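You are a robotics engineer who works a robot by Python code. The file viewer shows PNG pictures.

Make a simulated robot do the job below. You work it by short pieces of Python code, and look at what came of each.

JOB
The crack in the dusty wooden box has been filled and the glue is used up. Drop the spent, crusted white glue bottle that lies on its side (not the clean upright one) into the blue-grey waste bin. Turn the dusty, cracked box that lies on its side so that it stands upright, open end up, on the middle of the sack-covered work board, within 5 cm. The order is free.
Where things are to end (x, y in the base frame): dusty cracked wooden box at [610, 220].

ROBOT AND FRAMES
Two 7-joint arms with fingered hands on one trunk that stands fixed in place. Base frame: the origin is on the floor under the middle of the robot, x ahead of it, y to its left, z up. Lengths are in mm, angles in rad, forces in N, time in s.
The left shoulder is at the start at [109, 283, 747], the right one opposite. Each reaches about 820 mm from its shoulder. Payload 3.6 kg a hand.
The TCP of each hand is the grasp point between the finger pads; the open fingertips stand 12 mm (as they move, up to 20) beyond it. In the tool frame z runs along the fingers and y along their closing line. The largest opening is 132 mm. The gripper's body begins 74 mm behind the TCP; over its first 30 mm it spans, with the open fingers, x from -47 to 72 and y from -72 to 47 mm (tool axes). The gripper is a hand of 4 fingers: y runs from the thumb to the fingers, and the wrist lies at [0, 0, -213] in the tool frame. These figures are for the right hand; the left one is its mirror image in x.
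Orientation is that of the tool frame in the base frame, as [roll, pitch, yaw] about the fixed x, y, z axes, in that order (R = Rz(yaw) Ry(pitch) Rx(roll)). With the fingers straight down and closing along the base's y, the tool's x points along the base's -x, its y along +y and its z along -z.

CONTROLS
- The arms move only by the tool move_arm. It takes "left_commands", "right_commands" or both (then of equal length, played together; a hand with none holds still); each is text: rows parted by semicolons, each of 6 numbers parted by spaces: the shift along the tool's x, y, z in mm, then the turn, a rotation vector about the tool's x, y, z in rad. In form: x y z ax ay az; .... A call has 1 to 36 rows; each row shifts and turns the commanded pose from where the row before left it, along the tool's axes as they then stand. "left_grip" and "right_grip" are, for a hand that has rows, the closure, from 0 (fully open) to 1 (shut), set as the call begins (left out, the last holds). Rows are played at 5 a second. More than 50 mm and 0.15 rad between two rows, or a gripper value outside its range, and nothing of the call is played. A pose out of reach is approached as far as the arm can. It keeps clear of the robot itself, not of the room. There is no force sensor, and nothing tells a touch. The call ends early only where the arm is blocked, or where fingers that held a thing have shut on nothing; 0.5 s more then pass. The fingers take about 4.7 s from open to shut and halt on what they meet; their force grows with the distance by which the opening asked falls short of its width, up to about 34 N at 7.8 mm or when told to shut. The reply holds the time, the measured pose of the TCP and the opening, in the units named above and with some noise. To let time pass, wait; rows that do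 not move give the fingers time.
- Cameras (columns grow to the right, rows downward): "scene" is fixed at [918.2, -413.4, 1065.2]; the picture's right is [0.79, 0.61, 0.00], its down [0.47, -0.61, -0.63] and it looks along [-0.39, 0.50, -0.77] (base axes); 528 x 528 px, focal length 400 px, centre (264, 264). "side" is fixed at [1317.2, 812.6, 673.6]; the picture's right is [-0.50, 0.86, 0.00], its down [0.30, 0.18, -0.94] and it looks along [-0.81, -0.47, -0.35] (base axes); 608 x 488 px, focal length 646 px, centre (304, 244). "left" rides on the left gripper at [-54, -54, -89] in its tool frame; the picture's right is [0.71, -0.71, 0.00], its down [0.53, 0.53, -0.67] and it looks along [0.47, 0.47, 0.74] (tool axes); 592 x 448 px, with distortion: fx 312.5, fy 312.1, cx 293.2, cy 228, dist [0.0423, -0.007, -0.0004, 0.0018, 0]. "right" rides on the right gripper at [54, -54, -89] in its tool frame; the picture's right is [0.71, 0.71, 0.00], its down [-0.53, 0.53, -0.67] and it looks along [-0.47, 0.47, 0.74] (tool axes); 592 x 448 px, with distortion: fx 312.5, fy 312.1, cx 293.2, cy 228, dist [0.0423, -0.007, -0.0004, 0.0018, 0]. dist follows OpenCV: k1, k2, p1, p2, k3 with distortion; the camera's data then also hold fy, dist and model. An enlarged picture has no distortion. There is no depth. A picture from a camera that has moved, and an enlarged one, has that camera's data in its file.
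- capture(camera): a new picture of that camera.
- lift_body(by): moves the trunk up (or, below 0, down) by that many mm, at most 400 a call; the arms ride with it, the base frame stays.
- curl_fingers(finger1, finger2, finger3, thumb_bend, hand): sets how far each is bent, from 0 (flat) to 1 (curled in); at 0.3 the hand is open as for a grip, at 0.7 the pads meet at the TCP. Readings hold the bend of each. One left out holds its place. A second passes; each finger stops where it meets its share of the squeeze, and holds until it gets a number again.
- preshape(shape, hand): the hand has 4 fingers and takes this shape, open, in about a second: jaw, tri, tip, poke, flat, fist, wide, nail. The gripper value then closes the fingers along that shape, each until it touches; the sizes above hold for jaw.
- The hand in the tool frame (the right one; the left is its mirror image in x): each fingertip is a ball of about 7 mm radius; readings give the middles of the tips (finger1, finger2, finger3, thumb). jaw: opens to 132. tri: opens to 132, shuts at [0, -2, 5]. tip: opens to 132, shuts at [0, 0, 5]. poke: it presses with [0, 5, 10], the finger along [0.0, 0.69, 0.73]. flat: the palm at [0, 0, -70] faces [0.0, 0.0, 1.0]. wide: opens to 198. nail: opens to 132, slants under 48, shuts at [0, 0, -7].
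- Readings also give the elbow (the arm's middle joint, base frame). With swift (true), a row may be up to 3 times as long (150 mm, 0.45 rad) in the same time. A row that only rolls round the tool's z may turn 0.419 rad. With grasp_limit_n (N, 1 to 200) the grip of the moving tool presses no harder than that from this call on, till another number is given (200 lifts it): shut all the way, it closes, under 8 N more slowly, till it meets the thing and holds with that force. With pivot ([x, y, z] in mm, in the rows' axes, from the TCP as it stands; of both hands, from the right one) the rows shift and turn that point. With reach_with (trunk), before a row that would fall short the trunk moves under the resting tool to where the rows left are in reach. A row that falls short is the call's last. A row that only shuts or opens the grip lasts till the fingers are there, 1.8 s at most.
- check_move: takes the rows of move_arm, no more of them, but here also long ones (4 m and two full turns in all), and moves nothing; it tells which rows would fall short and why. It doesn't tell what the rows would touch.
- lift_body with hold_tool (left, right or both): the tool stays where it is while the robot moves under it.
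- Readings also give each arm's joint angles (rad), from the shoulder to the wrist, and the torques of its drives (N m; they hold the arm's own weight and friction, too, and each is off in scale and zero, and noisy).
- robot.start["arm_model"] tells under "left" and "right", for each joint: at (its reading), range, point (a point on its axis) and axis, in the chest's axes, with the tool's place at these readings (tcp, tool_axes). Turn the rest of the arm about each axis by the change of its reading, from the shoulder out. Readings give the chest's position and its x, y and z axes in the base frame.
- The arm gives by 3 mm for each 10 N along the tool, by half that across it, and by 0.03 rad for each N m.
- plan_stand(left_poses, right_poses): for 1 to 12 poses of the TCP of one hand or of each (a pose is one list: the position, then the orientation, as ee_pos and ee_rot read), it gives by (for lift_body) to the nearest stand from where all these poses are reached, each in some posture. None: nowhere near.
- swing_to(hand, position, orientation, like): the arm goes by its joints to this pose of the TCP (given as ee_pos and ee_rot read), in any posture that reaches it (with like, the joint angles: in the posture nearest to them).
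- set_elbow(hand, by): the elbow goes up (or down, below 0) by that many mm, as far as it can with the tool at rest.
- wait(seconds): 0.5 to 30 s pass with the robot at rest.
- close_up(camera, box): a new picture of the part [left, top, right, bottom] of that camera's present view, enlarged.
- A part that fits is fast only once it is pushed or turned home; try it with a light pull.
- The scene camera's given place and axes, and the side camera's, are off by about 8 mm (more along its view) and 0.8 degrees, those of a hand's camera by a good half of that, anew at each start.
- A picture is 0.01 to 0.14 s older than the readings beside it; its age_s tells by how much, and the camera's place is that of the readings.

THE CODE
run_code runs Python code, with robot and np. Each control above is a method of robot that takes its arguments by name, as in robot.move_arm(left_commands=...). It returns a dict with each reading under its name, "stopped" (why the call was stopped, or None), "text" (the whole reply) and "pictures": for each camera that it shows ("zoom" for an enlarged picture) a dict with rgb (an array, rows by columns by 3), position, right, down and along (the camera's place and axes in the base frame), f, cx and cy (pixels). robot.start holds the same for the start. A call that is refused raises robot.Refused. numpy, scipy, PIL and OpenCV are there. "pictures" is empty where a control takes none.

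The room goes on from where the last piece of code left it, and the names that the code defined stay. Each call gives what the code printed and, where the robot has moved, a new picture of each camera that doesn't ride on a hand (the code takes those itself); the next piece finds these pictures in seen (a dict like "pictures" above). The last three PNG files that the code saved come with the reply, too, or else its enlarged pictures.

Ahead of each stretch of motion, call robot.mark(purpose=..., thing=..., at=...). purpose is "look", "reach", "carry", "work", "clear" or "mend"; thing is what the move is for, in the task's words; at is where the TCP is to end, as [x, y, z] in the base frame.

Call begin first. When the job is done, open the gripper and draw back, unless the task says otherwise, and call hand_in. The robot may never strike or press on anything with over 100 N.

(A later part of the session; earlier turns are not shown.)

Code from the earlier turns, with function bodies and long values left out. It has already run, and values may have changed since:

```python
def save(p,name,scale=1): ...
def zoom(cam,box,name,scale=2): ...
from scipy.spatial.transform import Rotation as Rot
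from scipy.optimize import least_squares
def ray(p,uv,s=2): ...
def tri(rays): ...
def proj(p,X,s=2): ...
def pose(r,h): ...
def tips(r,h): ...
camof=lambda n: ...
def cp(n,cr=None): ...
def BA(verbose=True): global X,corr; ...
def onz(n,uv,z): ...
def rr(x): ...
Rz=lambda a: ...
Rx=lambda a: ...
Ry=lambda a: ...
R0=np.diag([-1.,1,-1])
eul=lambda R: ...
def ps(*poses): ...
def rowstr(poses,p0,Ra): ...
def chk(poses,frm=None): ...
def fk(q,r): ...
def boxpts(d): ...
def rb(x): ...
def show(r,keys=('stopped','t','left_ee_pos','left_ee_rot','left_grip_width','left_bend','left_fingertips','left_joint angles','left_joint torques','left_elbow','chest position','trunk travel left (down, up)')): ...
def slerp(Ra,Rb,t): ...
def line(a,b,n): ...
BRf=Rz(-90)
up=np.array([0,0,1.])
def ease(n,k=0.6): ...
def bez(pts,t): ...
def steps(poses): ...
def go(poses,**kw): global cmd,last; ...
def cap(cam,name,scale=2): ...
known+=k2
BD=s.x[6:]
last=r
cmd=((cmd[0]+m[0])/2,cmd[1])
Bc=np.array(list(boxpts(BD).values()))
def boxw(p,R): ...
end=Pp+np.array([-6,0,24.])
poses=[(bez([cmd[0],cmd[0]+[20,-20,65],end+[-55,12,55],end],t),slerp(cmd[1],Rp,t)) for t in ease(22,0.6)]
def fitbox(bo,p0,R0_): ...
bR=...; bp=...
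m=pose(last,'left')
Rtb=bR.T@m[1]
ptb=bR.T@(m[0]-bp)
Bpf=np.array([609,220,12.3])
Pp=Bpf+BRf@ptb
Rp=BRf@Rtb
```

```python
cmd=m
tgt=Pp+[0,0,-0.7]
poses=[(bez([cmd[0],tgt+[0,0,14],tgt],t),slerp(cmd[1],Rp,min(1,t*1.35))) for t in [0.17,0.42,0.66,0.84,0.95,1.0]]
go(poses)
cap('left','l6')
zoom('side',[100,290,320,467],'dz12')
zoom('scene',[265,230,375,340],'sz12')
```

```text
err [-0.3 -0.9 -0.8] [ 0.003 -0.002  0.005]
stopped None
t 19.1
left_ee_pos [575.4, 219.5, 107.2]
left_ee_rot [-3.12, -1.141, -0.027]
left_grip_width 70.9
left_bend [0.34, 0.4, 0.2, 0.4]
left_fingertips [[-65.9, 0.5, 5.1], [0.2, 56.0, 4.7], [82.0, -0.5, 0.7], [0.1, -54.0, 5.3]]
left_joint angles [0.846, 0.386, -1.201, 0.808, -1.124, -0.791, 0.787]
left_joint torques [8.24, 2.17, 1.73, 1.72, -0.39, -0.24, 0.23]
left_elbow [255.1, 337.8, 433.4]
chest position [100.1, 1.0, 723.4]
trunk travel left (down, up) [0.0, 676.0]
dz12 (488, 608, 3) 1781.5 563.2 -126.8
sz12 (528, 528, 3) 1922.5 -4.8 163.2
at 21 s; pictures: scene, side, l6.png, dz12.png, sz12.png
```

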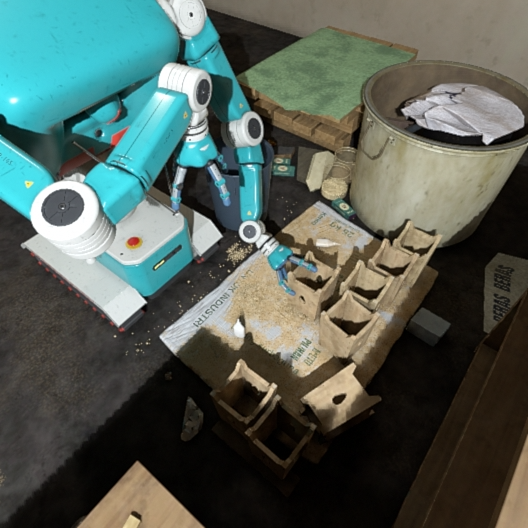

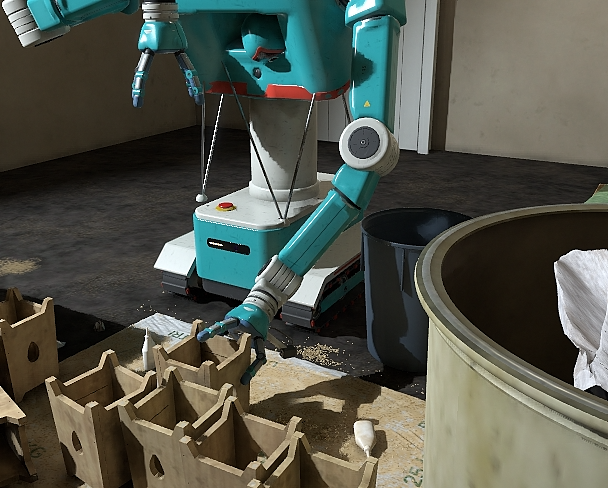

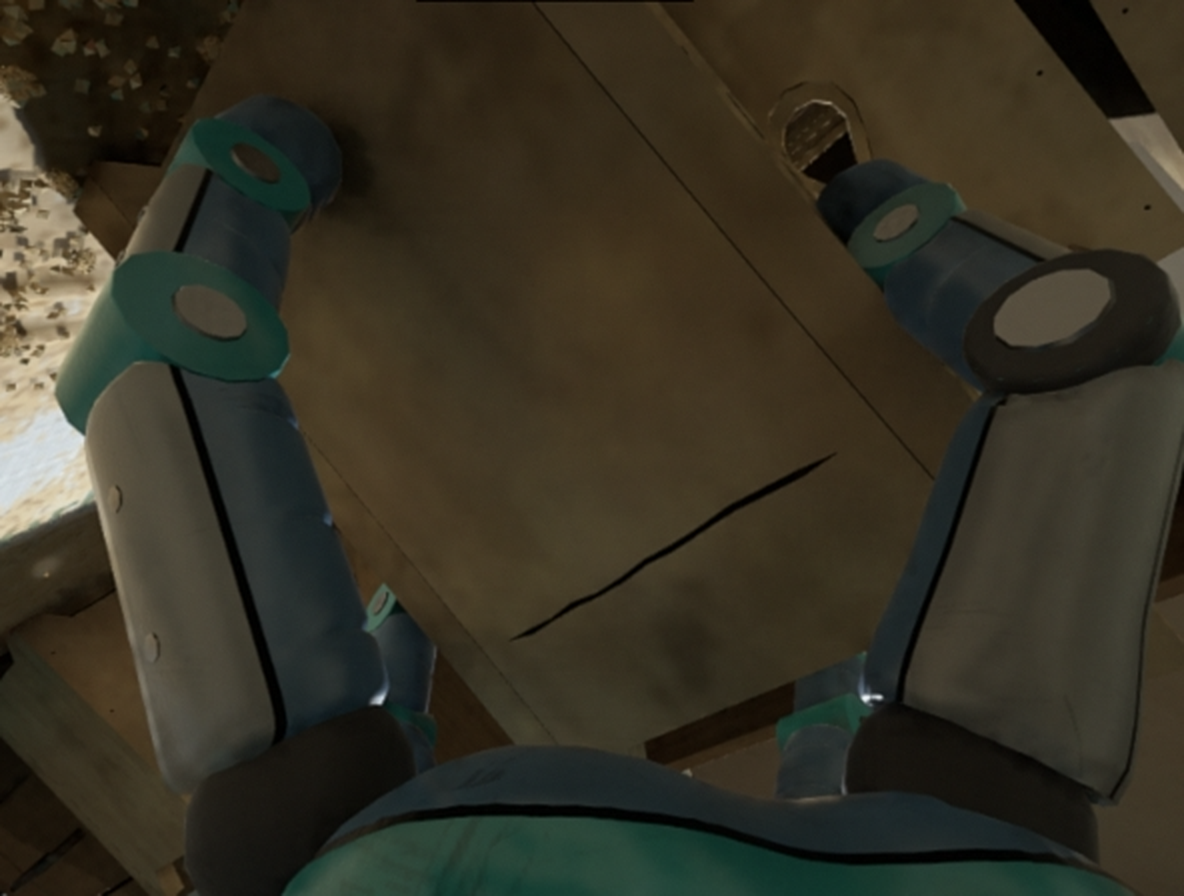

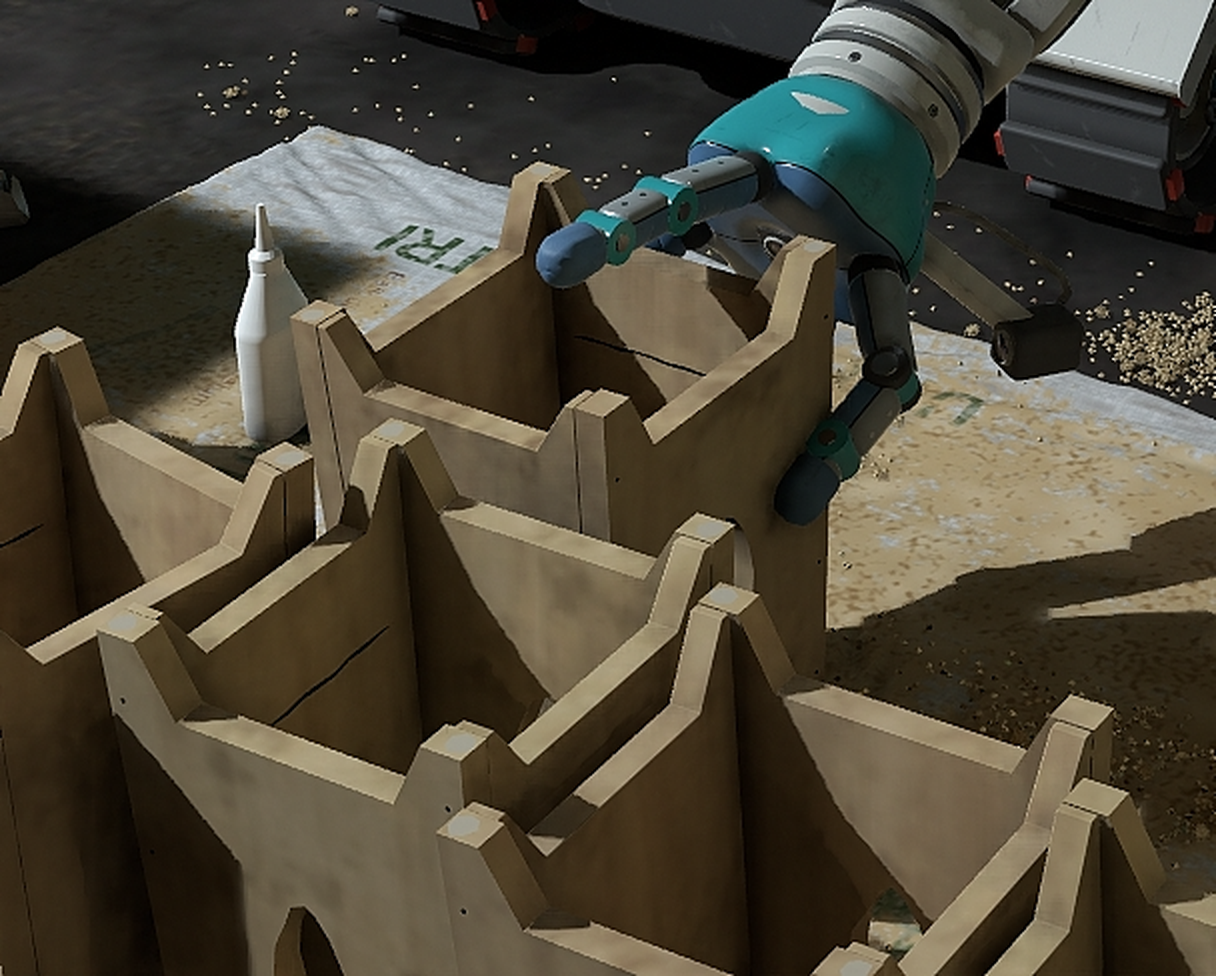

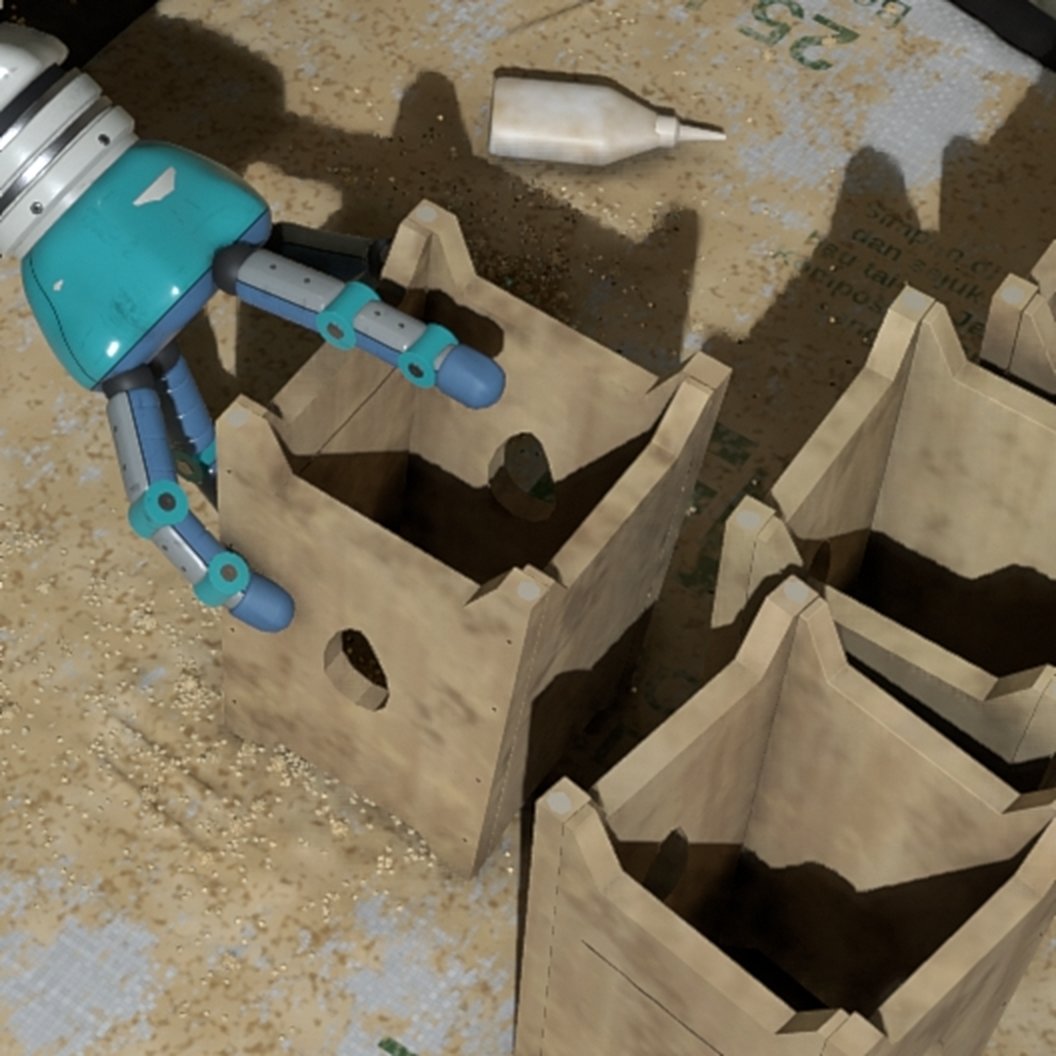

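```python
bp,bR=fitbox({'D':[('sz12',(216,421)),('dz12',(539,162))],'C':[('sz12',(426,198)),('dz12',(836,244))],'G':[('sz12',(533,606)),('dz12',(291,318))],'H':[('sz12',(731,369)),('dz12',(606,416))],'F':[('sz12',(473,878))],'B':[('l6',(72,213))]},[600,220,13],BRf)
for k,v in boxpts(BD).items(): print(k,(bp+bR@np.array(v)).round(1))
zb=22.8
bb=[onz('sz4',uv,zb) for uv in [(258,517),(252,612),(398,530),(392,626)]]
Cb=np.mean(bb,0);ax=X['tip']-Cb;yawb=np.degrees(np.arctan2(ax[1],ax[0]));print(Cb,yawb)
Rb=Rz(yawb)@Ry(-9.5)@Rz(180)@R0
Pb=Cb+ax/np.linalg.norm(ax)*2-5*Rb[:,2];print(Pb)
m=pose(last,'left');cmd=((cmd[0]+m[0])/2,slerp(cmd[1],m[1],.5))
preb=Pb+up*65
back=cmd[0]-48*cmd[1][:,2]
poses=[cmd]+[(cmd[0]+(back-cmd[0])*t,cmd[1]) for t in (0.2,0.55,1)]
ts=np.array([.08,.17,.27,.37,.47,.57,.67,.77,.86,.93,.98,1])
poses+=[(bez([back,back-75*cmd[1][:,2],preb+[-15,-50,70],preb],t),slerp(cmd[1],Rb,t)) for t in ts]
print(steps(poses))
hp=[np.array(v,float) for v in [(-96,0,-10),(96,0,-10),(0,73,5),(0,-73,5),(-65,0,-45),(65,0,-45),(0,62,-41),(0,-62,-41),(-70,-70,-95)]]
def dbox(p,lo,hi): return np.linalg.norm(np.maximum(0,np.maximum(np.array(lo)-p,p-np.array(hi))))
for p,R in poses+[(Pb,Rb)]:
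    W=[p+R@h for h in hp]
    print(p.round(),[round(dbox(w,[554,165,0],[665,276,178])) for w in W],round(min(w[2] for w in W)),(p-213*R[:,2]).round())
print(chk(poses+[(Pb,Rb),(Pb-up*3,Rb)],cmd))
```

```text
[608.682 221.963  12.419] [ 0.264 -0.038  0.232] [0.2 0.2 0.9 0.3 0.3 0.  0.7 0.4 1.4 2.1]
A [561.5 270.   12.6]
B [561.9 173.5  12.2]
C [553.3 275.9 177.4]
D [553.7 166.1 176.9]
E [655.5 270.4  12.7]
F [655.9 173.9  12.2]
G [663.9 166.6 177. ]
H [663.4 276.3 177.5]
[503.409 456.579  22.8  ] 31.239618909725934
[504.413 457.188  27.721]
(np.float64(32.74816578808466), 0.1111999868644728)
[576. 220. 108.] [28, 21, 18, 17, 46, 7, 18, 16, 95] 25 [382. 221. 197.]
[567. 220. 112.] [36, 25, 18, 17, 55, 11, 26, 25, 103] 29 [373. 221. 201.]
[552. 220. 119.] [52, 32, 18, 17, 70, 25, 41, 40, 118] 36 [358. 221. 208.]
[532. 220. 128.] [71, 41, 25, 24, 90, 45, 60, 59, 138] 45 [338. 221. 217.]
[517. 224. 135.] [92, 45, 33, 40, 108, 57, 71, 75, 156] 56 [331. 219. 238.]
[505. 235. 141.] [111, 48, 39, 60, 123, 66, 78, 90, 173] 67 [328. 225. 260.]
[495. 255. 146.] [127, 49, 45, 83, 134, 70, 82, 105, 188] 79 [332. 239. 282.]
[490. 281. 149.] [138, 50, 47, 107, 141, 71, 81, 122, 199] 88 [340. 261. 300.]
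[487. 311. 149.] [145, 68, 46, 134, 144, 80, 77, 141, 210] 96 [354. 288. 314.]
[487. 343. 146.] [152, 97, 42, 161, 148, 98, 70, 162, 219] 101 [372. 318. 323.]
[490. 375. 140.] [161, 131, 48, 189, 155, 124, 71, 184, 229] 104 [393. 350. 328.]
[494. 405. 130.] [170, 166, 69, 215, 164, 152, 84, 207, 239] 103 [416. 381. 327.]
[498. 429. 118.] [178, 194, 91, 236, 172, 178, 101, 225, 246] 99 [439. 406. 321.]
[501. 445. 106.] [183, 214, 107, 249, 178, 196, 115, 237, 250] 94 [457. 424. 314.]
[504. 454.  97.] [185, 225, 116, 256, 181, 207, 124, 244, 252] 89 [469. 435. 306.]
[504. 457.  93.] [186, 229, 120, 259, 182, 211, 127, 247, 253] 87 [474. 439. 303.]
[504. 457.  28.] [186, 229, 120, 259, 182, 211, 127, 247, 253] 22 [474. 439. 238.]
left hand would fall short: row 18 (row 18: the arm is stretched; short by 5.0 mm and 0.0 rad; no clear posture reaches the last pose from here; with reach_with the robot looks for a place from which the rows are in reach)
left fingertips at the last pose, as now bent (base frame): [[449.0, 423.0, 8.0], [534.0, 409.0, 19.0], [574.0, 499.0, 37.0], [477.0, 504.0, 19.0]]
at 23 s; pictures: scene, side
```

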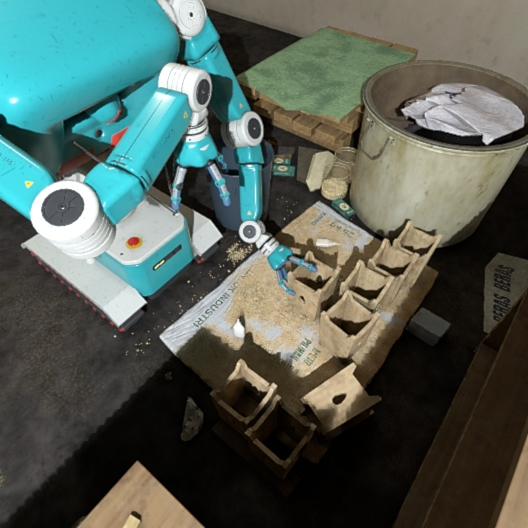

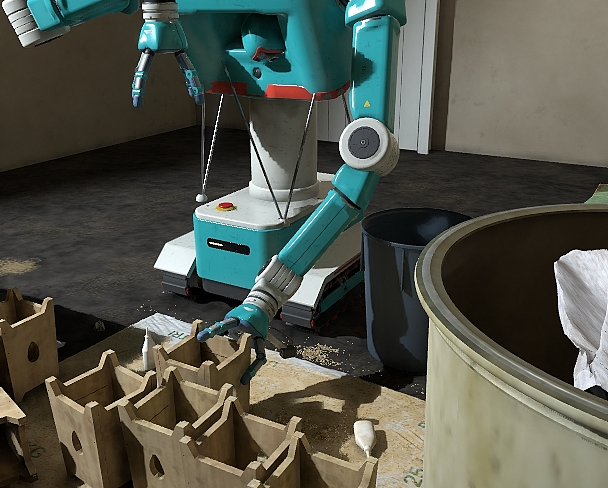

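```python
print(last['left_shape'])
Rb=Rz(yawb)@Ry(-11.5)@Rz(180)@R0
Pb=Cb+up*0.7-5*Rb[:,2];preb=Pb+up*60
p1=[cmd]+[(cmd[0]+(back-cmd[0])*t,cmd[1]) for t in (0.2,0.55,1)]
p2=[(bez([back,back-75*cmd[1][:,2],preb+[-15,-50,70],preb],t),slerp(cmd[1],Rb,t)) for t in ts]
print(chk(p1+p2+[(Pb,Rb),(Pb-up*3,Rb)],cmd))
robot.mark(purpose='clear',thing='dusty cracked wooden box',at=[float(v) for v in back.round()])
r=go([cmd],left_grip=0.0)
ft=np.array(r['left_fingertips'])
if ft[1][1]>68 and ft[3][1]<-68 and ft[2][0]>70:
    go(p1[1:])
    robot.mark(purpose='reach',thing='spent, crusted white glue bottle',at=[float(v) for v in Pb.round()])
    go(p2)
cap('left','l7')
zoom('side',[260,300,470,469],'dz13')
zoom('scene',[260,180,400,320],'sz13')
```

```text
fingers
every row is in reach
left fingertips at the last pose, as now bent (base frame): [[448.0, 422.0, 7.0], [532.0, 408.0, 20.0], [571.0, 497.0, 41.0], [475.0, 503.0, 20.0]]
err [-0.2 -0.7 -0.8] [0.003 0.    0.003]
stopped None
t 25.6
left_ee_pos [575.4, 219.3, 106.8]
left_ee_rot [-3.117, -1.14, -0.029]
left_grip_width 131.7
left_bend [0.08, 0.3, 0.05, 0.3]
left_fingertips [[-94.2, -0.6, -8.0], [-1.0, 72.6, 5.1], [95.7, 0.4, -9.0], [0.3, -72.9, 4.7]]
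left_joint angles [0.846, 0.384, -1.203, 0.806, -1.124, -0.792, 0.787]
left_joint torques [8.15, 2.17, 2.13, 1.64, -0.32, -0.49, 0.25]
left_elbow [255.1, 337.8, 433.4]
chest position [100.2, 1.0, 723.4]
trunk travel left (down, up) [0.0, 676.0]
err [ 1.6  1.1 -0.3] [0.004 0.003 0.006]
stopped None
t 26.8
left_ee_pos [533.5, 221.3, 127.3]
left_ee_rot [-3.114, -1.137, -0.029]
left_grip_width 131.9
left_bend [0.06, 0.3, 0.06, 0.3]
left_fingertips [[-96.5, -0.4, -10.0], [-1.0, 72.6, 5.1], [94.8, -0.2, -7.0], [0.3, -72.9, 4.7]]
left_joint angles [0.731, 0.497, -1.176, 1.11, -1.066, -0.888, 0.618]
left_joint torques [6.55, 2.54, 2.43, 2.11, -0.48, -0.37, 0.25]
left_elbow [224.8, 379.2, 431.5]
chest position [100.2, 1.0, 723.4]
trunk travel left (down, up) [0.0, 676.0]
err [ 1.5  2.2 -0.6] [-0.005 -0.003  0.003]
stopped None
t 29.7
left_ee_pos [504.1, 458.3, 87.8]
left_ee_rot [3.136, -0.201, 0.549]
left_grip_width 131.9
left_bend [0.06, 0.3, 0.06, 0.3]
left_fingertips [[-96.5, -0.4, -10.0], [-1.0, 72.6, 5.1], [94.8, -0.2, -7.0], [0.3, -72.9, 4.7]]
left_joint angles [0.934, 0.922, -1.204, 1.018, 0.99, -0.611, -0.433]
left_joint torques [8.92, 8.01, 3.71, -0.04, -0.07, 0.02, 0.23]
left_elbow [284.7, 476.8, 524.7]
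chest position [100.2, -0.2, 722.0]
trunk travel left (down, up) [0.0, 676.0]
dz13 (488, 608, 3) 1865.8 127.9 -161.7
sz13 (528, 528, 3) 1510.5 15.1 316.8
at 31 s; pictures: scene, side, l7.png, dz13.png, sz13.png
```

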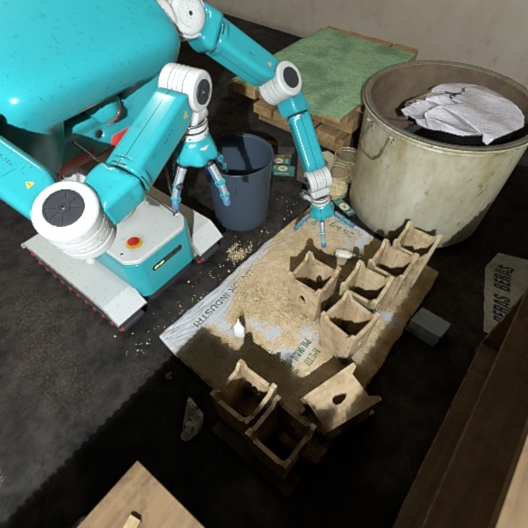

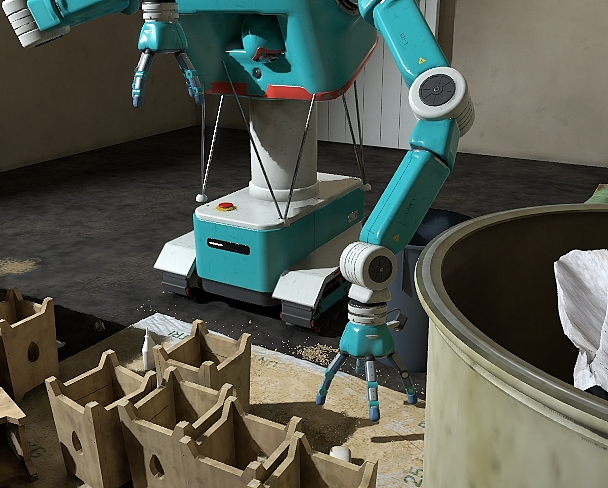

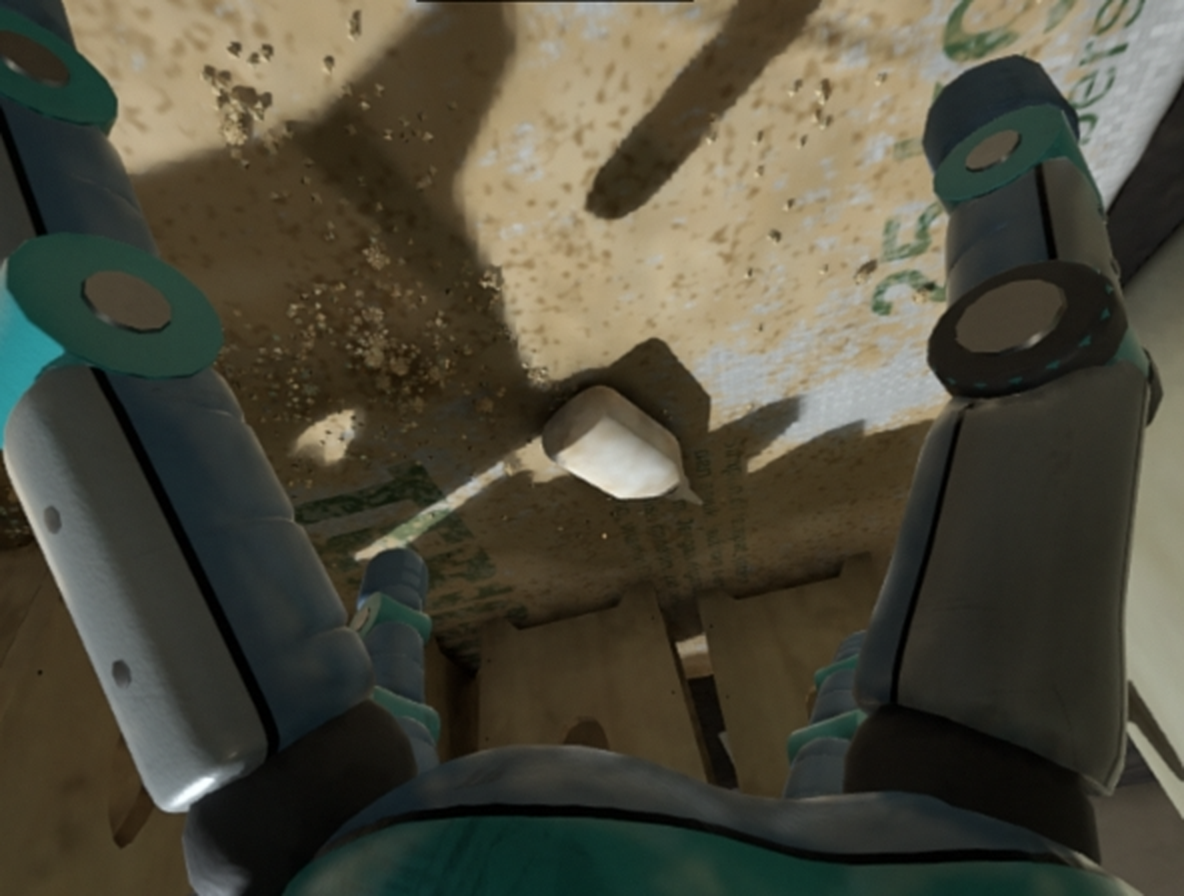

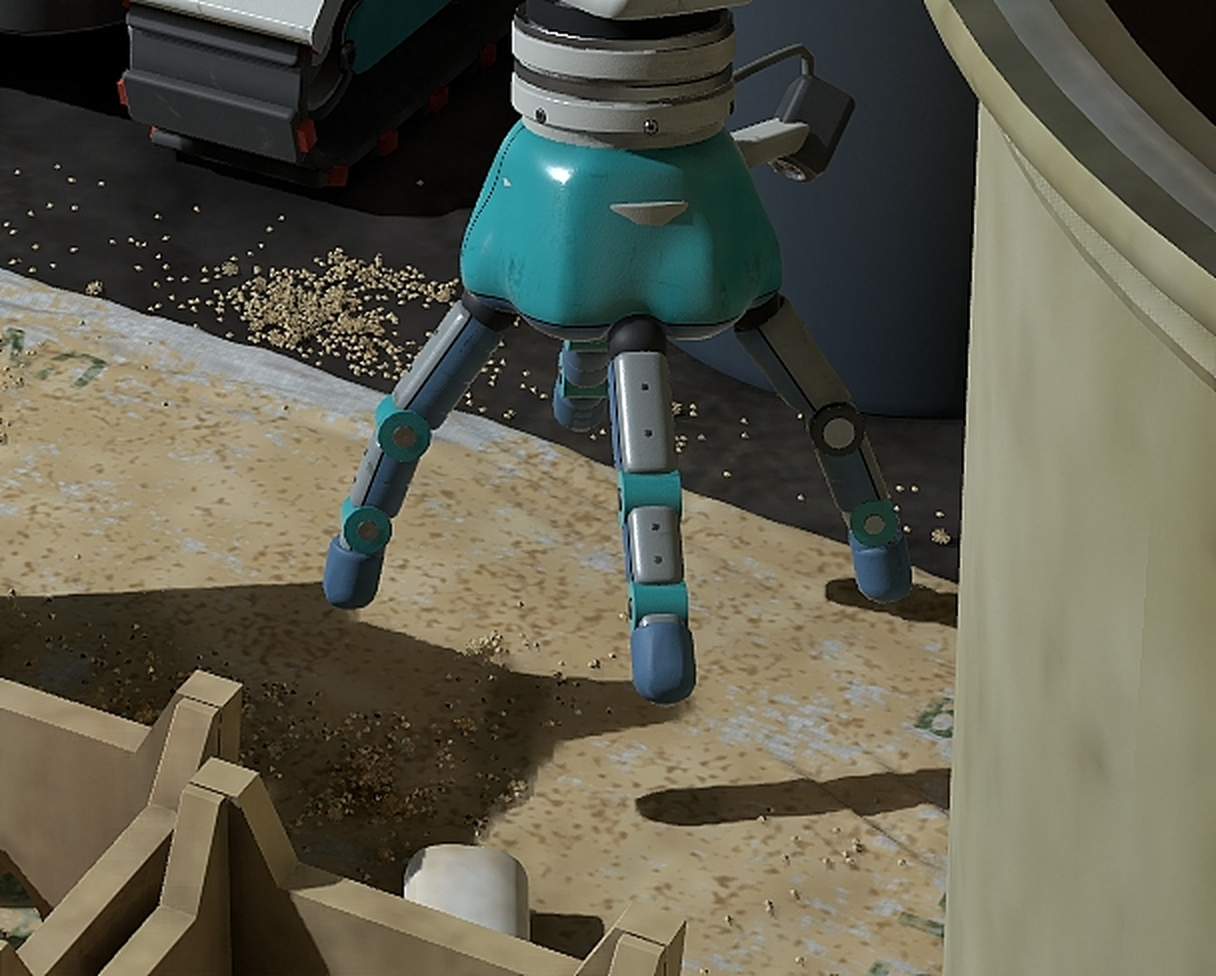

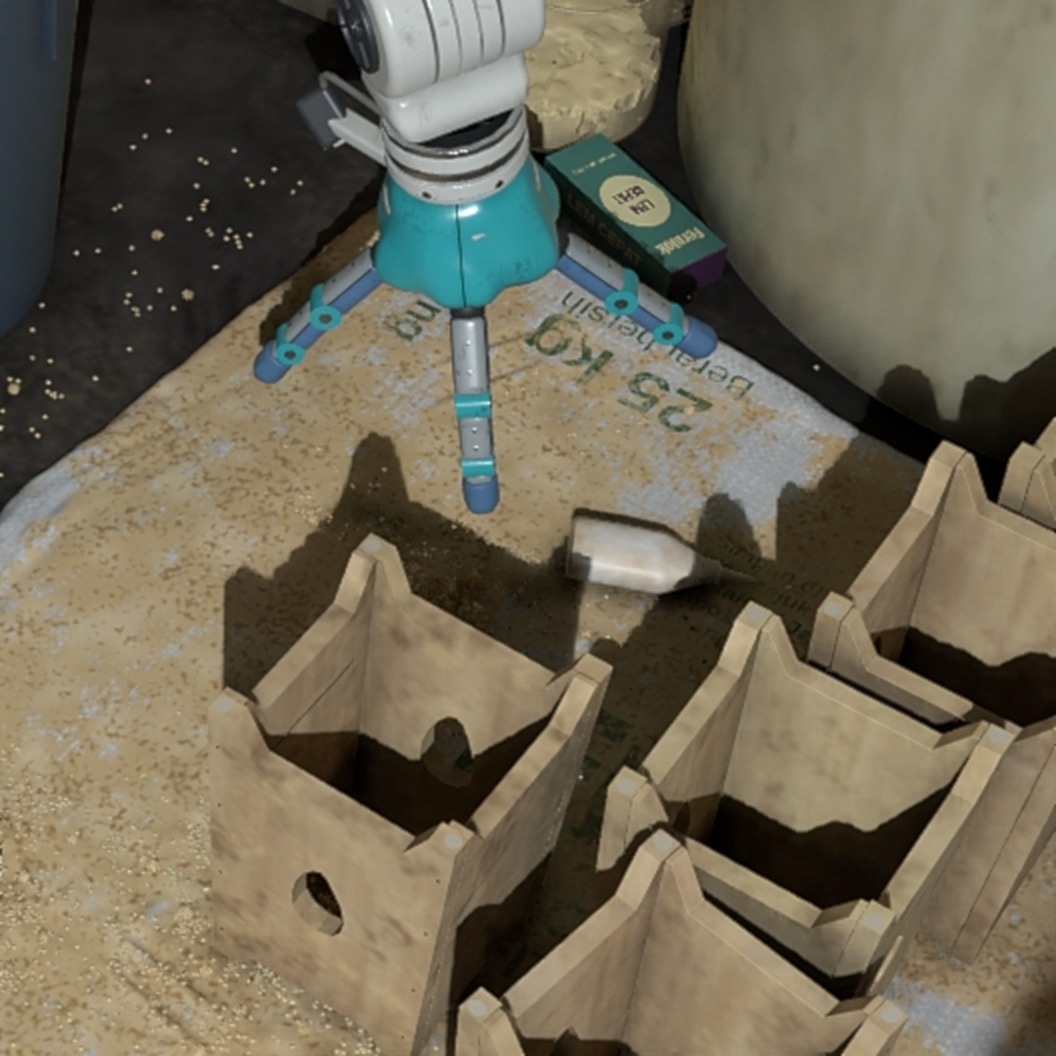

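```python
zoom('scene',[300,210,388,298],'sz14')
zoom('left',[240,165,400,285],'lz14')
zoom('right',[320,160,440,251],'rz14')
```

```text
sz14 (528, 528, 3) 2403.1 -216.0 324.0
lz14 (450, 592, 3) 1161.4 197.6 236.2
rz14 (450, 592, 3) 1548.0 -129.8 336.1
at 31 s; pictures: sz14.png, lz14.png, rz14.png
```

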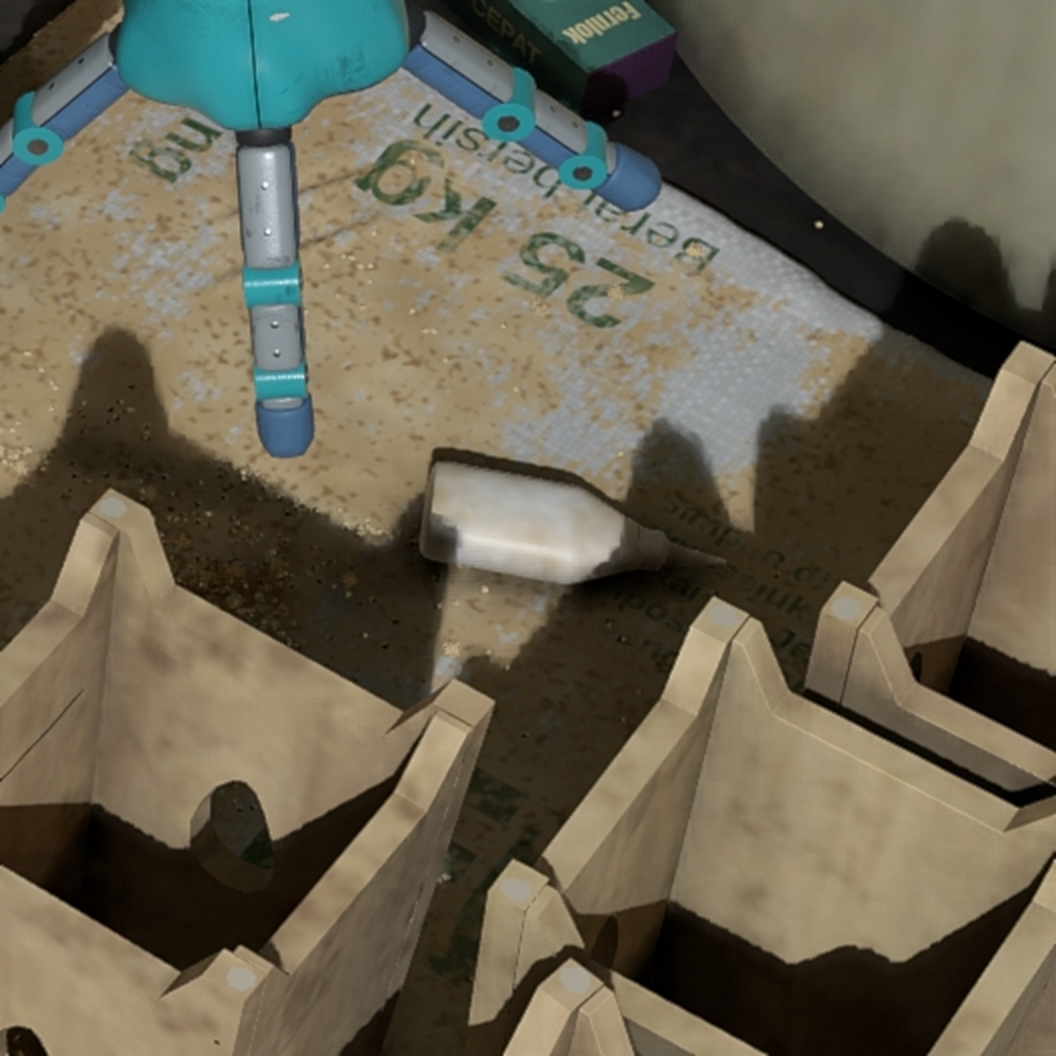

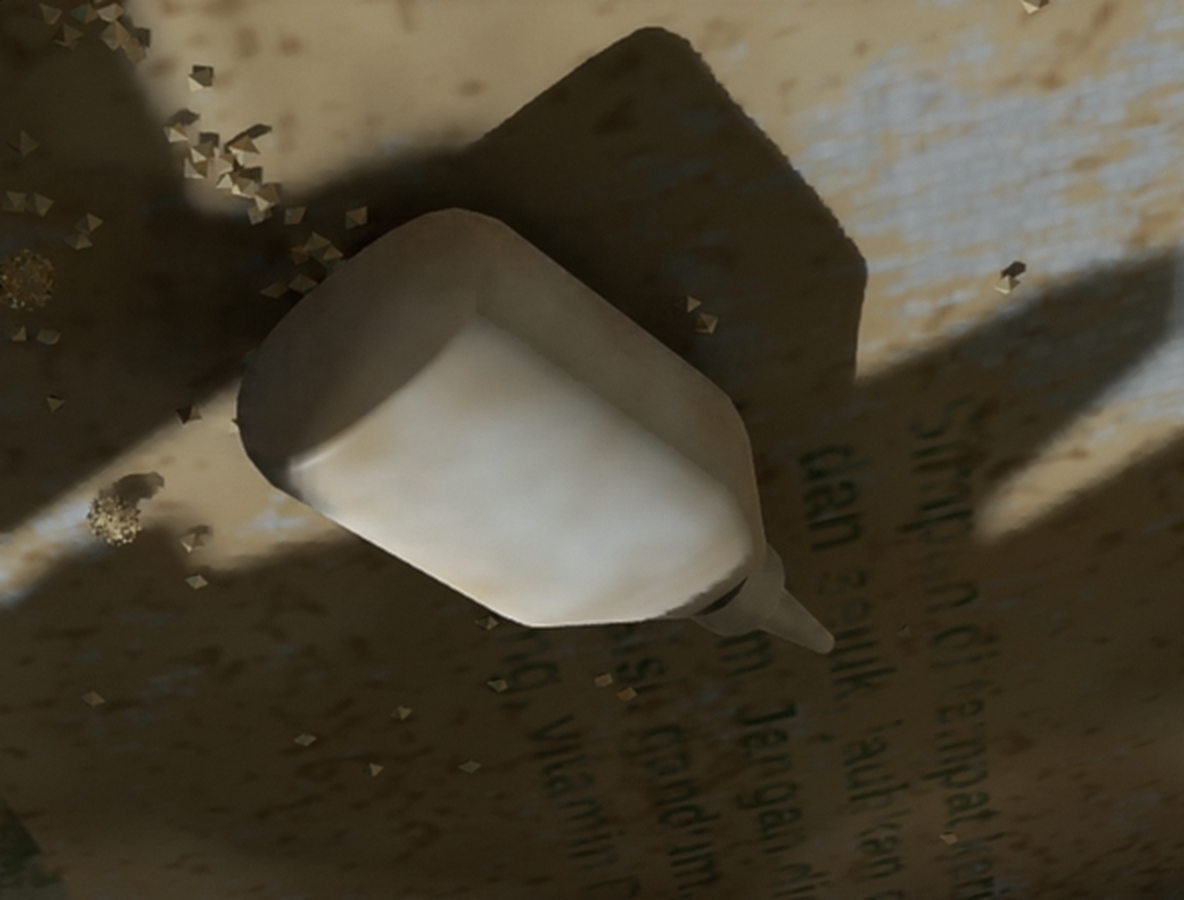

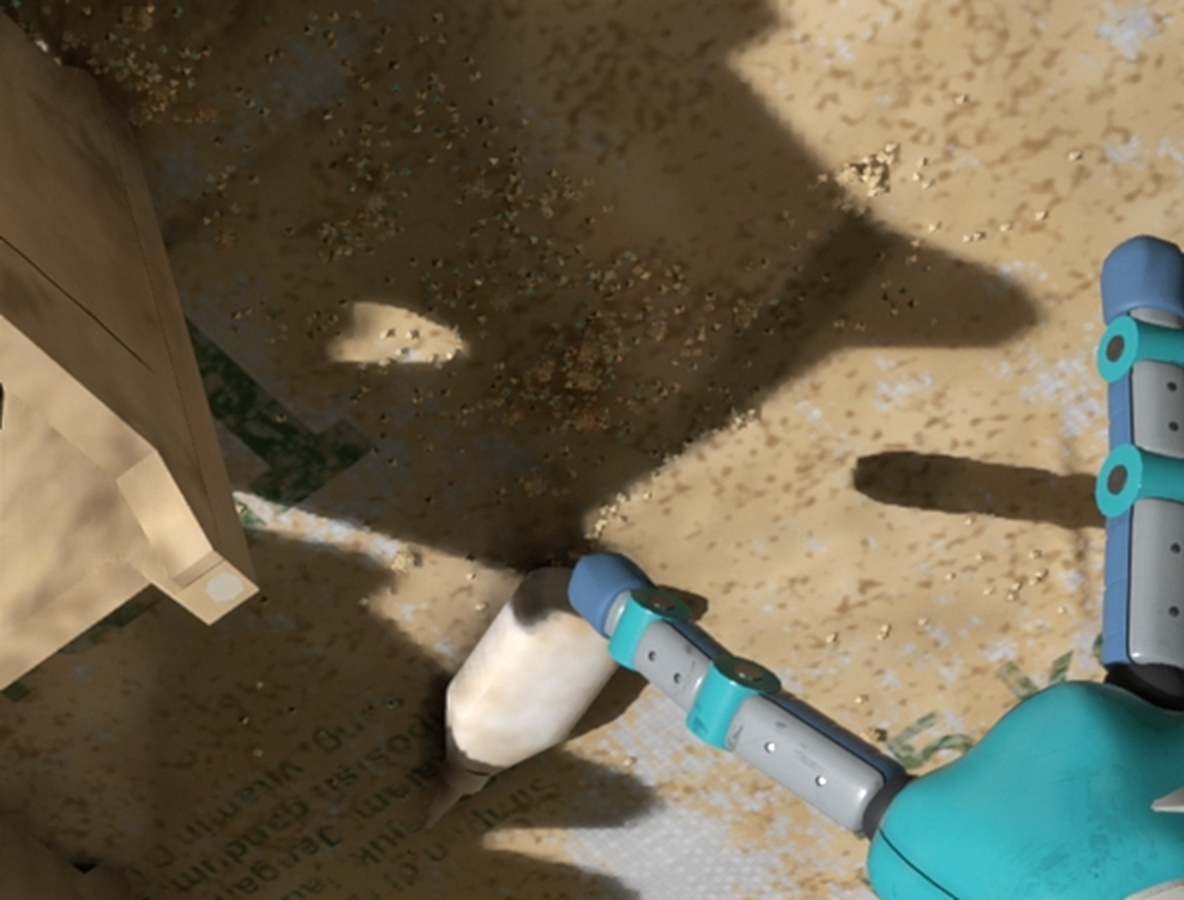

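```python
tp,e=tri([ray(cp('sz14'),(724,563)),ray(cp('lz14'),(827,645)),ray(cp('rz14'),(424,829))]);print(tp,e)
bb=[onz('sz14',uv,zb) for uv in [(432,460),(420,555),(574,484),(563,583)]];print(np.array(bb))
Cb=np.mean(bb,0);ax=onz('sz14',(724,563),zb)-Cb;yawb=np.degrees(np.arctan2(ax[1],ax[0]));print(Cb,yawb,np.linalg.norm(ax));ax/=np.linalg.norm(ax)
print('base centre from hand cam',onz('lz14',(362,340),zb),np.mean(bb[:2],0))
m=pose(last,'left')
_,_,pts=fk(last['left_joint angles'],last);print(pts)
for t in [20,24,28,32,36,40,45]:
    R=Rz(yawb)@Ry(-t)@Rz(180)@R0;p=Cb-5*R[:,2]
    print(t,round(np.linalg.norm(p-213*R[:,2]-pts[1])),chk([(p+up*30,R),(p,R)],m).split('\n')[0])
```

```text
[642.177 482.913  20.893] [0.6, 0.4, 0.7]
[[556.596 463.338  22.8  ]
 [572.926 429.99   22.8  ]
 [593.997 480.571  22.8  ]
 [610.632 445.958  22.8  ]]
[583.538 454.964  22.8  ] 23.31478008359839 64.95454253186588
base centre from hand cam [570.467 444.176  22.8  ] [564.761 446.664  22.8  ]
[[117.012 214.298 714.182]
 [135.033 279.965 713.394]
 [176.057 345.44  660.687]
 [285.081 477.388 521.879]
 [345.647 483.497 446.89 ]
 [466.019 436.364 299.766]
 [475.632 441.704 245.891]]
20 634 left hand would fall short: row 1, 2 (row 1: the arm is stretched; short by 6.0 mm and 0.017 rad; no clear posture reaches the last pose from here; with reach_with the robot looks for a place from which the rows are in reach)
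24 629 left hand would fall short: row 2 (row 2: the arm is stretched; short by 30.0 mm and 0.0 rad; no clear posture reaches the last pose from here; with reach_with the robot looks for a place from which the rows are in reach)
28 626 left hand would fall short: row 2 (row 2: the arm is stretched; short by 27.0 mm and 0.0 rad; no clear posture reaches the last pose from here; with reach_with the robot looks for a place from which the rows are in reach)
32 624 left hand would fall short: row 2 (row 2: the arm is stretched; short by 24.0 mm and 0.0 rad; no clear posture reaches the last pose from here; with reach_with the robot looks for a place from which the rows are in reach)
36 624 left hand would fall short: row 2 (row 2: the arm is stretched; short by 23.0 mm and 0.0 rad; no clear posture reaches the last pose from here; with reach_with the robot looks for a place from which the rows are in reach)
40 625 left hand would fall short: row 2 (row 2: the arm is stretched; short by 26.0 mm and 0.0 rad; no clear posture reaches the last pose from here; with reach_with the robot looks for a place from which the rows are in reach)
45 628 left hand would fall short: row 2 (row 2: the arm is stretched; short by 29.0 mm and 0.0 rad; no clear posture reaches the last pose from here; with reach_with the robot looks for a place from which the rows are in reach)
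at 31 s; pictures: scene, side
```

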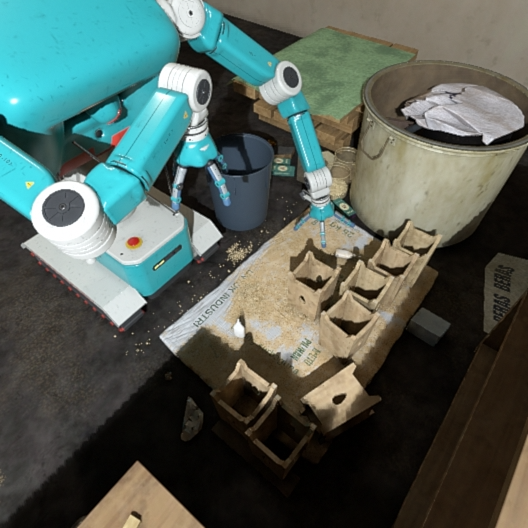

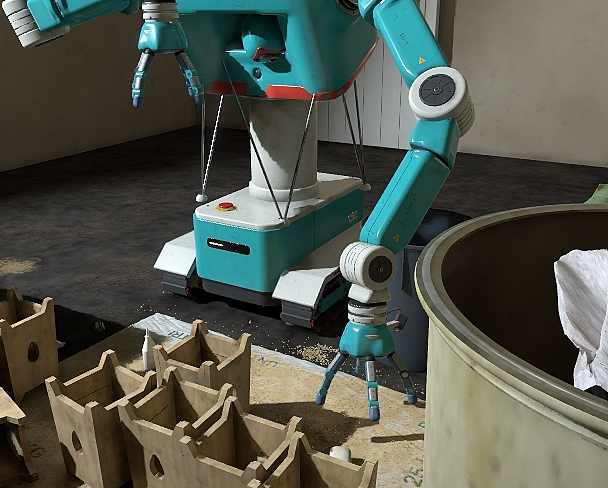

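```python
sil={0:{'dz4':[(448,365),(456,332),(480,310),(520,299),(570,295),(620,299),(655,311),(676,340),(695,430),(711,520),(707,562),(460,465),(470,530),(482,568)],
'sz4':[(253,560),(258,520),(300,520),(390,530),(252,608),(300,618),(388,626)],
'l1':[(720,555),(735,552),(765,563),(782,577),(783,592),(765,625),(745,653),(700,588),(684,622)]},
1:{'lz14':[(237,410),(245,372),(270,330),(320,281),(380,237),(420,215),(457,208),(500,222),(620,313),(735,404),(250,460),(280,490),(400,557),(525,625)],
'sz14':[(424,505),(433,463),(500,470),(570,483),(421,548),(490,572),(560,583)],
'dz13':[(405,880),(413,858),(432,847),(465,845),(500,849),(520,861),(528,885),(529,925)],
'rz14':[(448,686),(485,636),(520,585),(545,569),(612,675),(570,732)]}}
def bpts(ps_,sh):
    a0,b0,a1,b1,L,n=sh;x,y,z,yw=ps_
    t=np.linspace(0,2*np.pi,96,endpoint=False);c=np.sign(np.cos(t))*abs(np.cos(t))**(2/n);s_=np.sign(np.sin(t))*abs(np.sin(t))**(2/n)
    Q=np.r_[np.c_[0*t,a0*c,b0*s_],np.c_[0*t+L,a1*c,b1*s_],np.c_[0*t+61,6*np.cos(t),6*np.sin(t)]]
    return Q@Rz(yw).T+[x,y,z]
from scipy.spatial import ConvexHull
def fs(x):
    r=[]
    for k in (0,1):
        W=bpts(x[4*k:4*k+4],x[8:])
        for n,uvs in sil[k].items():
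            q=cp(n);U=np.array([proj(q,w) for w in W]);E=ConvexHull(U).equations
            sc=((W.mean(0)-q['position'])@q['along'])/q['f']/2
            r+=list((np.array(uvs)@E[:,:2].T+E[:,2]).max(1)*sc)
        tw=np.array([85,0,0])@Rz(x[4*k+3]).T+x[4*k:4*k+3]; r+=list((tw-[X['tip'],tp][k])[:2])
    r.append((x[9]-x[11])*.5)
    return np.array(r)
s=least_squares(fs,[486,446,23,31,565,447,23,23,18,10,19,10.5,41,3],diff_step=1e-4);print(s.x,np.abs(s.fun).max(),s.fun.std())
bot=s.x[4:8];sh=s.x[8:]
ax=Rz(bot[3])[:,0];ztop=bot[2]+sh[1]
for sdist in [8,12,16]:
  for t in [44,48,53]:
    R=Rz(bot[3])@Ry(-t)@Rz(180)@R0;f=bot[:3]+ax*sdist;f[2]=ztop+7-3;p=f-R@[-73,0,5]
    print(sdist,t,round(np.linalg.norm(p-213*R[:,2]-pts[1]),1),chk([(p+up*30,R),(p,R)],m).split('\n')[0][:110])
# model's own longest reach
from scipy.optimize import minimize
d=(bot[:3]-pts[1]);d/=np.linalg.norm(d)
q0=np.array(last['left_joint angles'])
for q4 in [0.035,0.1,0.2,0.3,0.4,0.5]:
    o=minimize(lambda q:np.linalg.norm(fk(np.r_[q,q4,q0[4:]],last)[2][5]-bot[:3]),q0[:3]);print(q4,o.x,round(np.linalg.norm(bot[:3]-pts[1])-o.fun,1))
```

```text
[484.995 446.611  21.705  30.626 566.625 444.797  25.141  26.58   16.175   9.697  16.921   9.057  40.965   2.395] 1.6192999516350746 0.5376638183232634
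8 44 596.8 every row is in reach
8 48 594.1 every row is in reach
8 53 592.7 every row is in reach
12 44 599.3 every row is in reach
12 48 596.4 every row is in reach
12 53 595.0 every row is in reach
16 44 601.8 every row is in reach
16 48 598.9 every row is in reach
16 53 597.3 every row is in reach
0.035 [ 1.015  0.363 -1.382] 600.9
0.1 [ 1.016  0.394 -1.515] 602.1
0.2 [ 1.016  0.442 -1.544] 602.8
0.3 [ 1.016  0.49  -1.553] 601.9
0.4 [ 1.016  0.538 -1.557] 599.6
0.5 [ 1.016  0.586 -1.56 ] 595.8
at 31 s; pictures: scene, side
```

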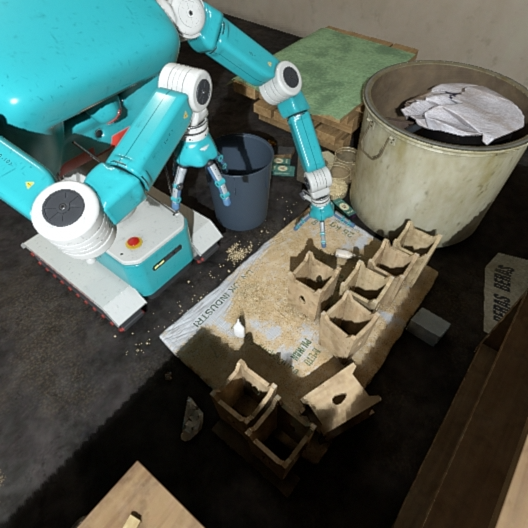

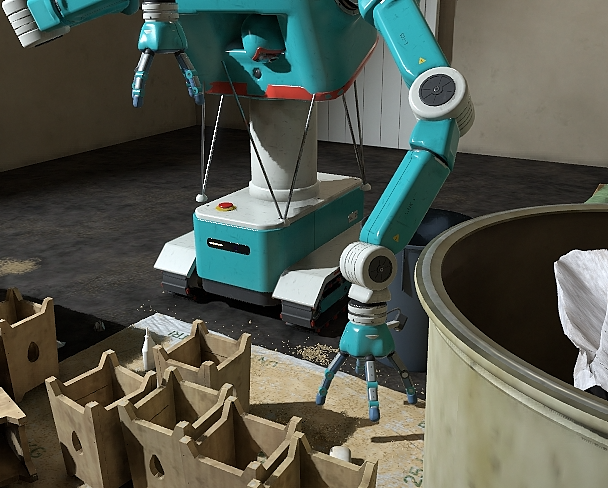

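```python
T=tips(last,'left')
k3=[('dz13',(350,586),T[1]),('dz13',(664,677),T[2]),('dz13',(886,580),T[3]),('sz13',(268,370),T[0]),('sz13',(482,499),T[1]),('sz13',(702,342),T[2])]
for n,uv,Xw in k3: print(n,uv,proj(cp(n),Xw).round())
print([proj(cp('rz14'),t).round() for t in T],[proj(cp('l7'),t).round() for t in T])
known+=k3
yawb=25.0;ax=Rz(yawb)[:,0];base=np.array([565.5,446.0,22.7])
Rd=Rz(yawb)@Ry(-48)@Rz(180)@R0
fc=base+ax*12;fc[2]=33+7
robot.mark(purpose='mend',thing='spent, crusted white glue bottle',at=[float(v) for v in (fc-Rd@[-73,0,5]).round()])
r=robot.curl_fingers(finger1=0.3,hand='left');print(r['left_fingertips'],r['left_bend'])
cmd=pose(r,'left')
pe=fc+up*18-Rd@[-73,0,5]
poses=[(bez([cmd[0],(cmd[0]+pe)/2+up*14,pe],t),slerp(cmd[1],Rd,t)) for t in ease(8,0.7)]
print(steps(poses),[round((p+R@[-73,0,5])[2]) for p,R in poses])
go(poses)
print(np.array(tips(last,'left')))
cap('left','l15')
zoom('side',[285,385,400,477],'dz15')
zoom('scene',[300,210,388,298],'sz15')
```

```text
dz13 (350, 586) [351. 591.]
dz13 (664, 677) [664. 693.]
dz13 (886, 580) [881. 585.]
sz13 (268, 370) [273. 371.]
sz13 (482, 499) [484. 499.]
sz13 (702, 342) [701. 349.]
[array([1124.,  280.]), array([596., 589.]), array([ 756., 1026.]), array([1199.,  710.])] [array([-6., -7.]), array([398., 566.]), array([862., 647.]), array([972., 132.])]
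[[-72.9, 0.1, 5.3], [-1.0, 72.6, 5.1], [94.8, -0.2, -7.0], [0.3, -72.9, 4.7]] [0.3, 0.3, 0.06, 0.22]
(np.float64(20.284273598455215), 0.11055438968059583) [69, 69, 69, 68, 66, 63, 60, 58]
err [-3.  -1.2 -1.1] [ 0.005  0.001 -0.006]
stopped None
t 33.7
left_ee_pos [614.3, 468.9, 114.5]
left_ee_rot [-3.135, -0.839, 0.425]
left_grip_width 87.7
left_bend [0.3, 0.3, 0.06, 0.17]
left_fingertips [[-72.9, 0.1, 5.3], [-1.0, 72.6, 5.1], [94.8, -0.2, -7.0], [0.3, -72.9, 4.7]]
left_joint angles [0.867, 0.679, -0.916, 0.777, -0.374, -0.49, 0.342]
left_joint torques [8.84, 6.8, 3.23, 0.76, -0.29, -0.29, 0.28]
left_elbow [275.5, 426.1, 476.3]
chest position [100.2, -0.2, 722.0]
trunk travel left (down, up) [0.0, 676.0]
[[573.541 450.382  56.722]
 [647.392 404.226 110.028]
 [667.202 493.011 189.707]
 [587.272 536.718 111.904]]
dz15 (488, 608, 3) 3416.2 100.5 -744.7
sz15 (528, 528, 3) 2403.1 -216.0 324.0
at 34 s; pictures: scene, side, l15.png, dz15.png, sz15.png
```

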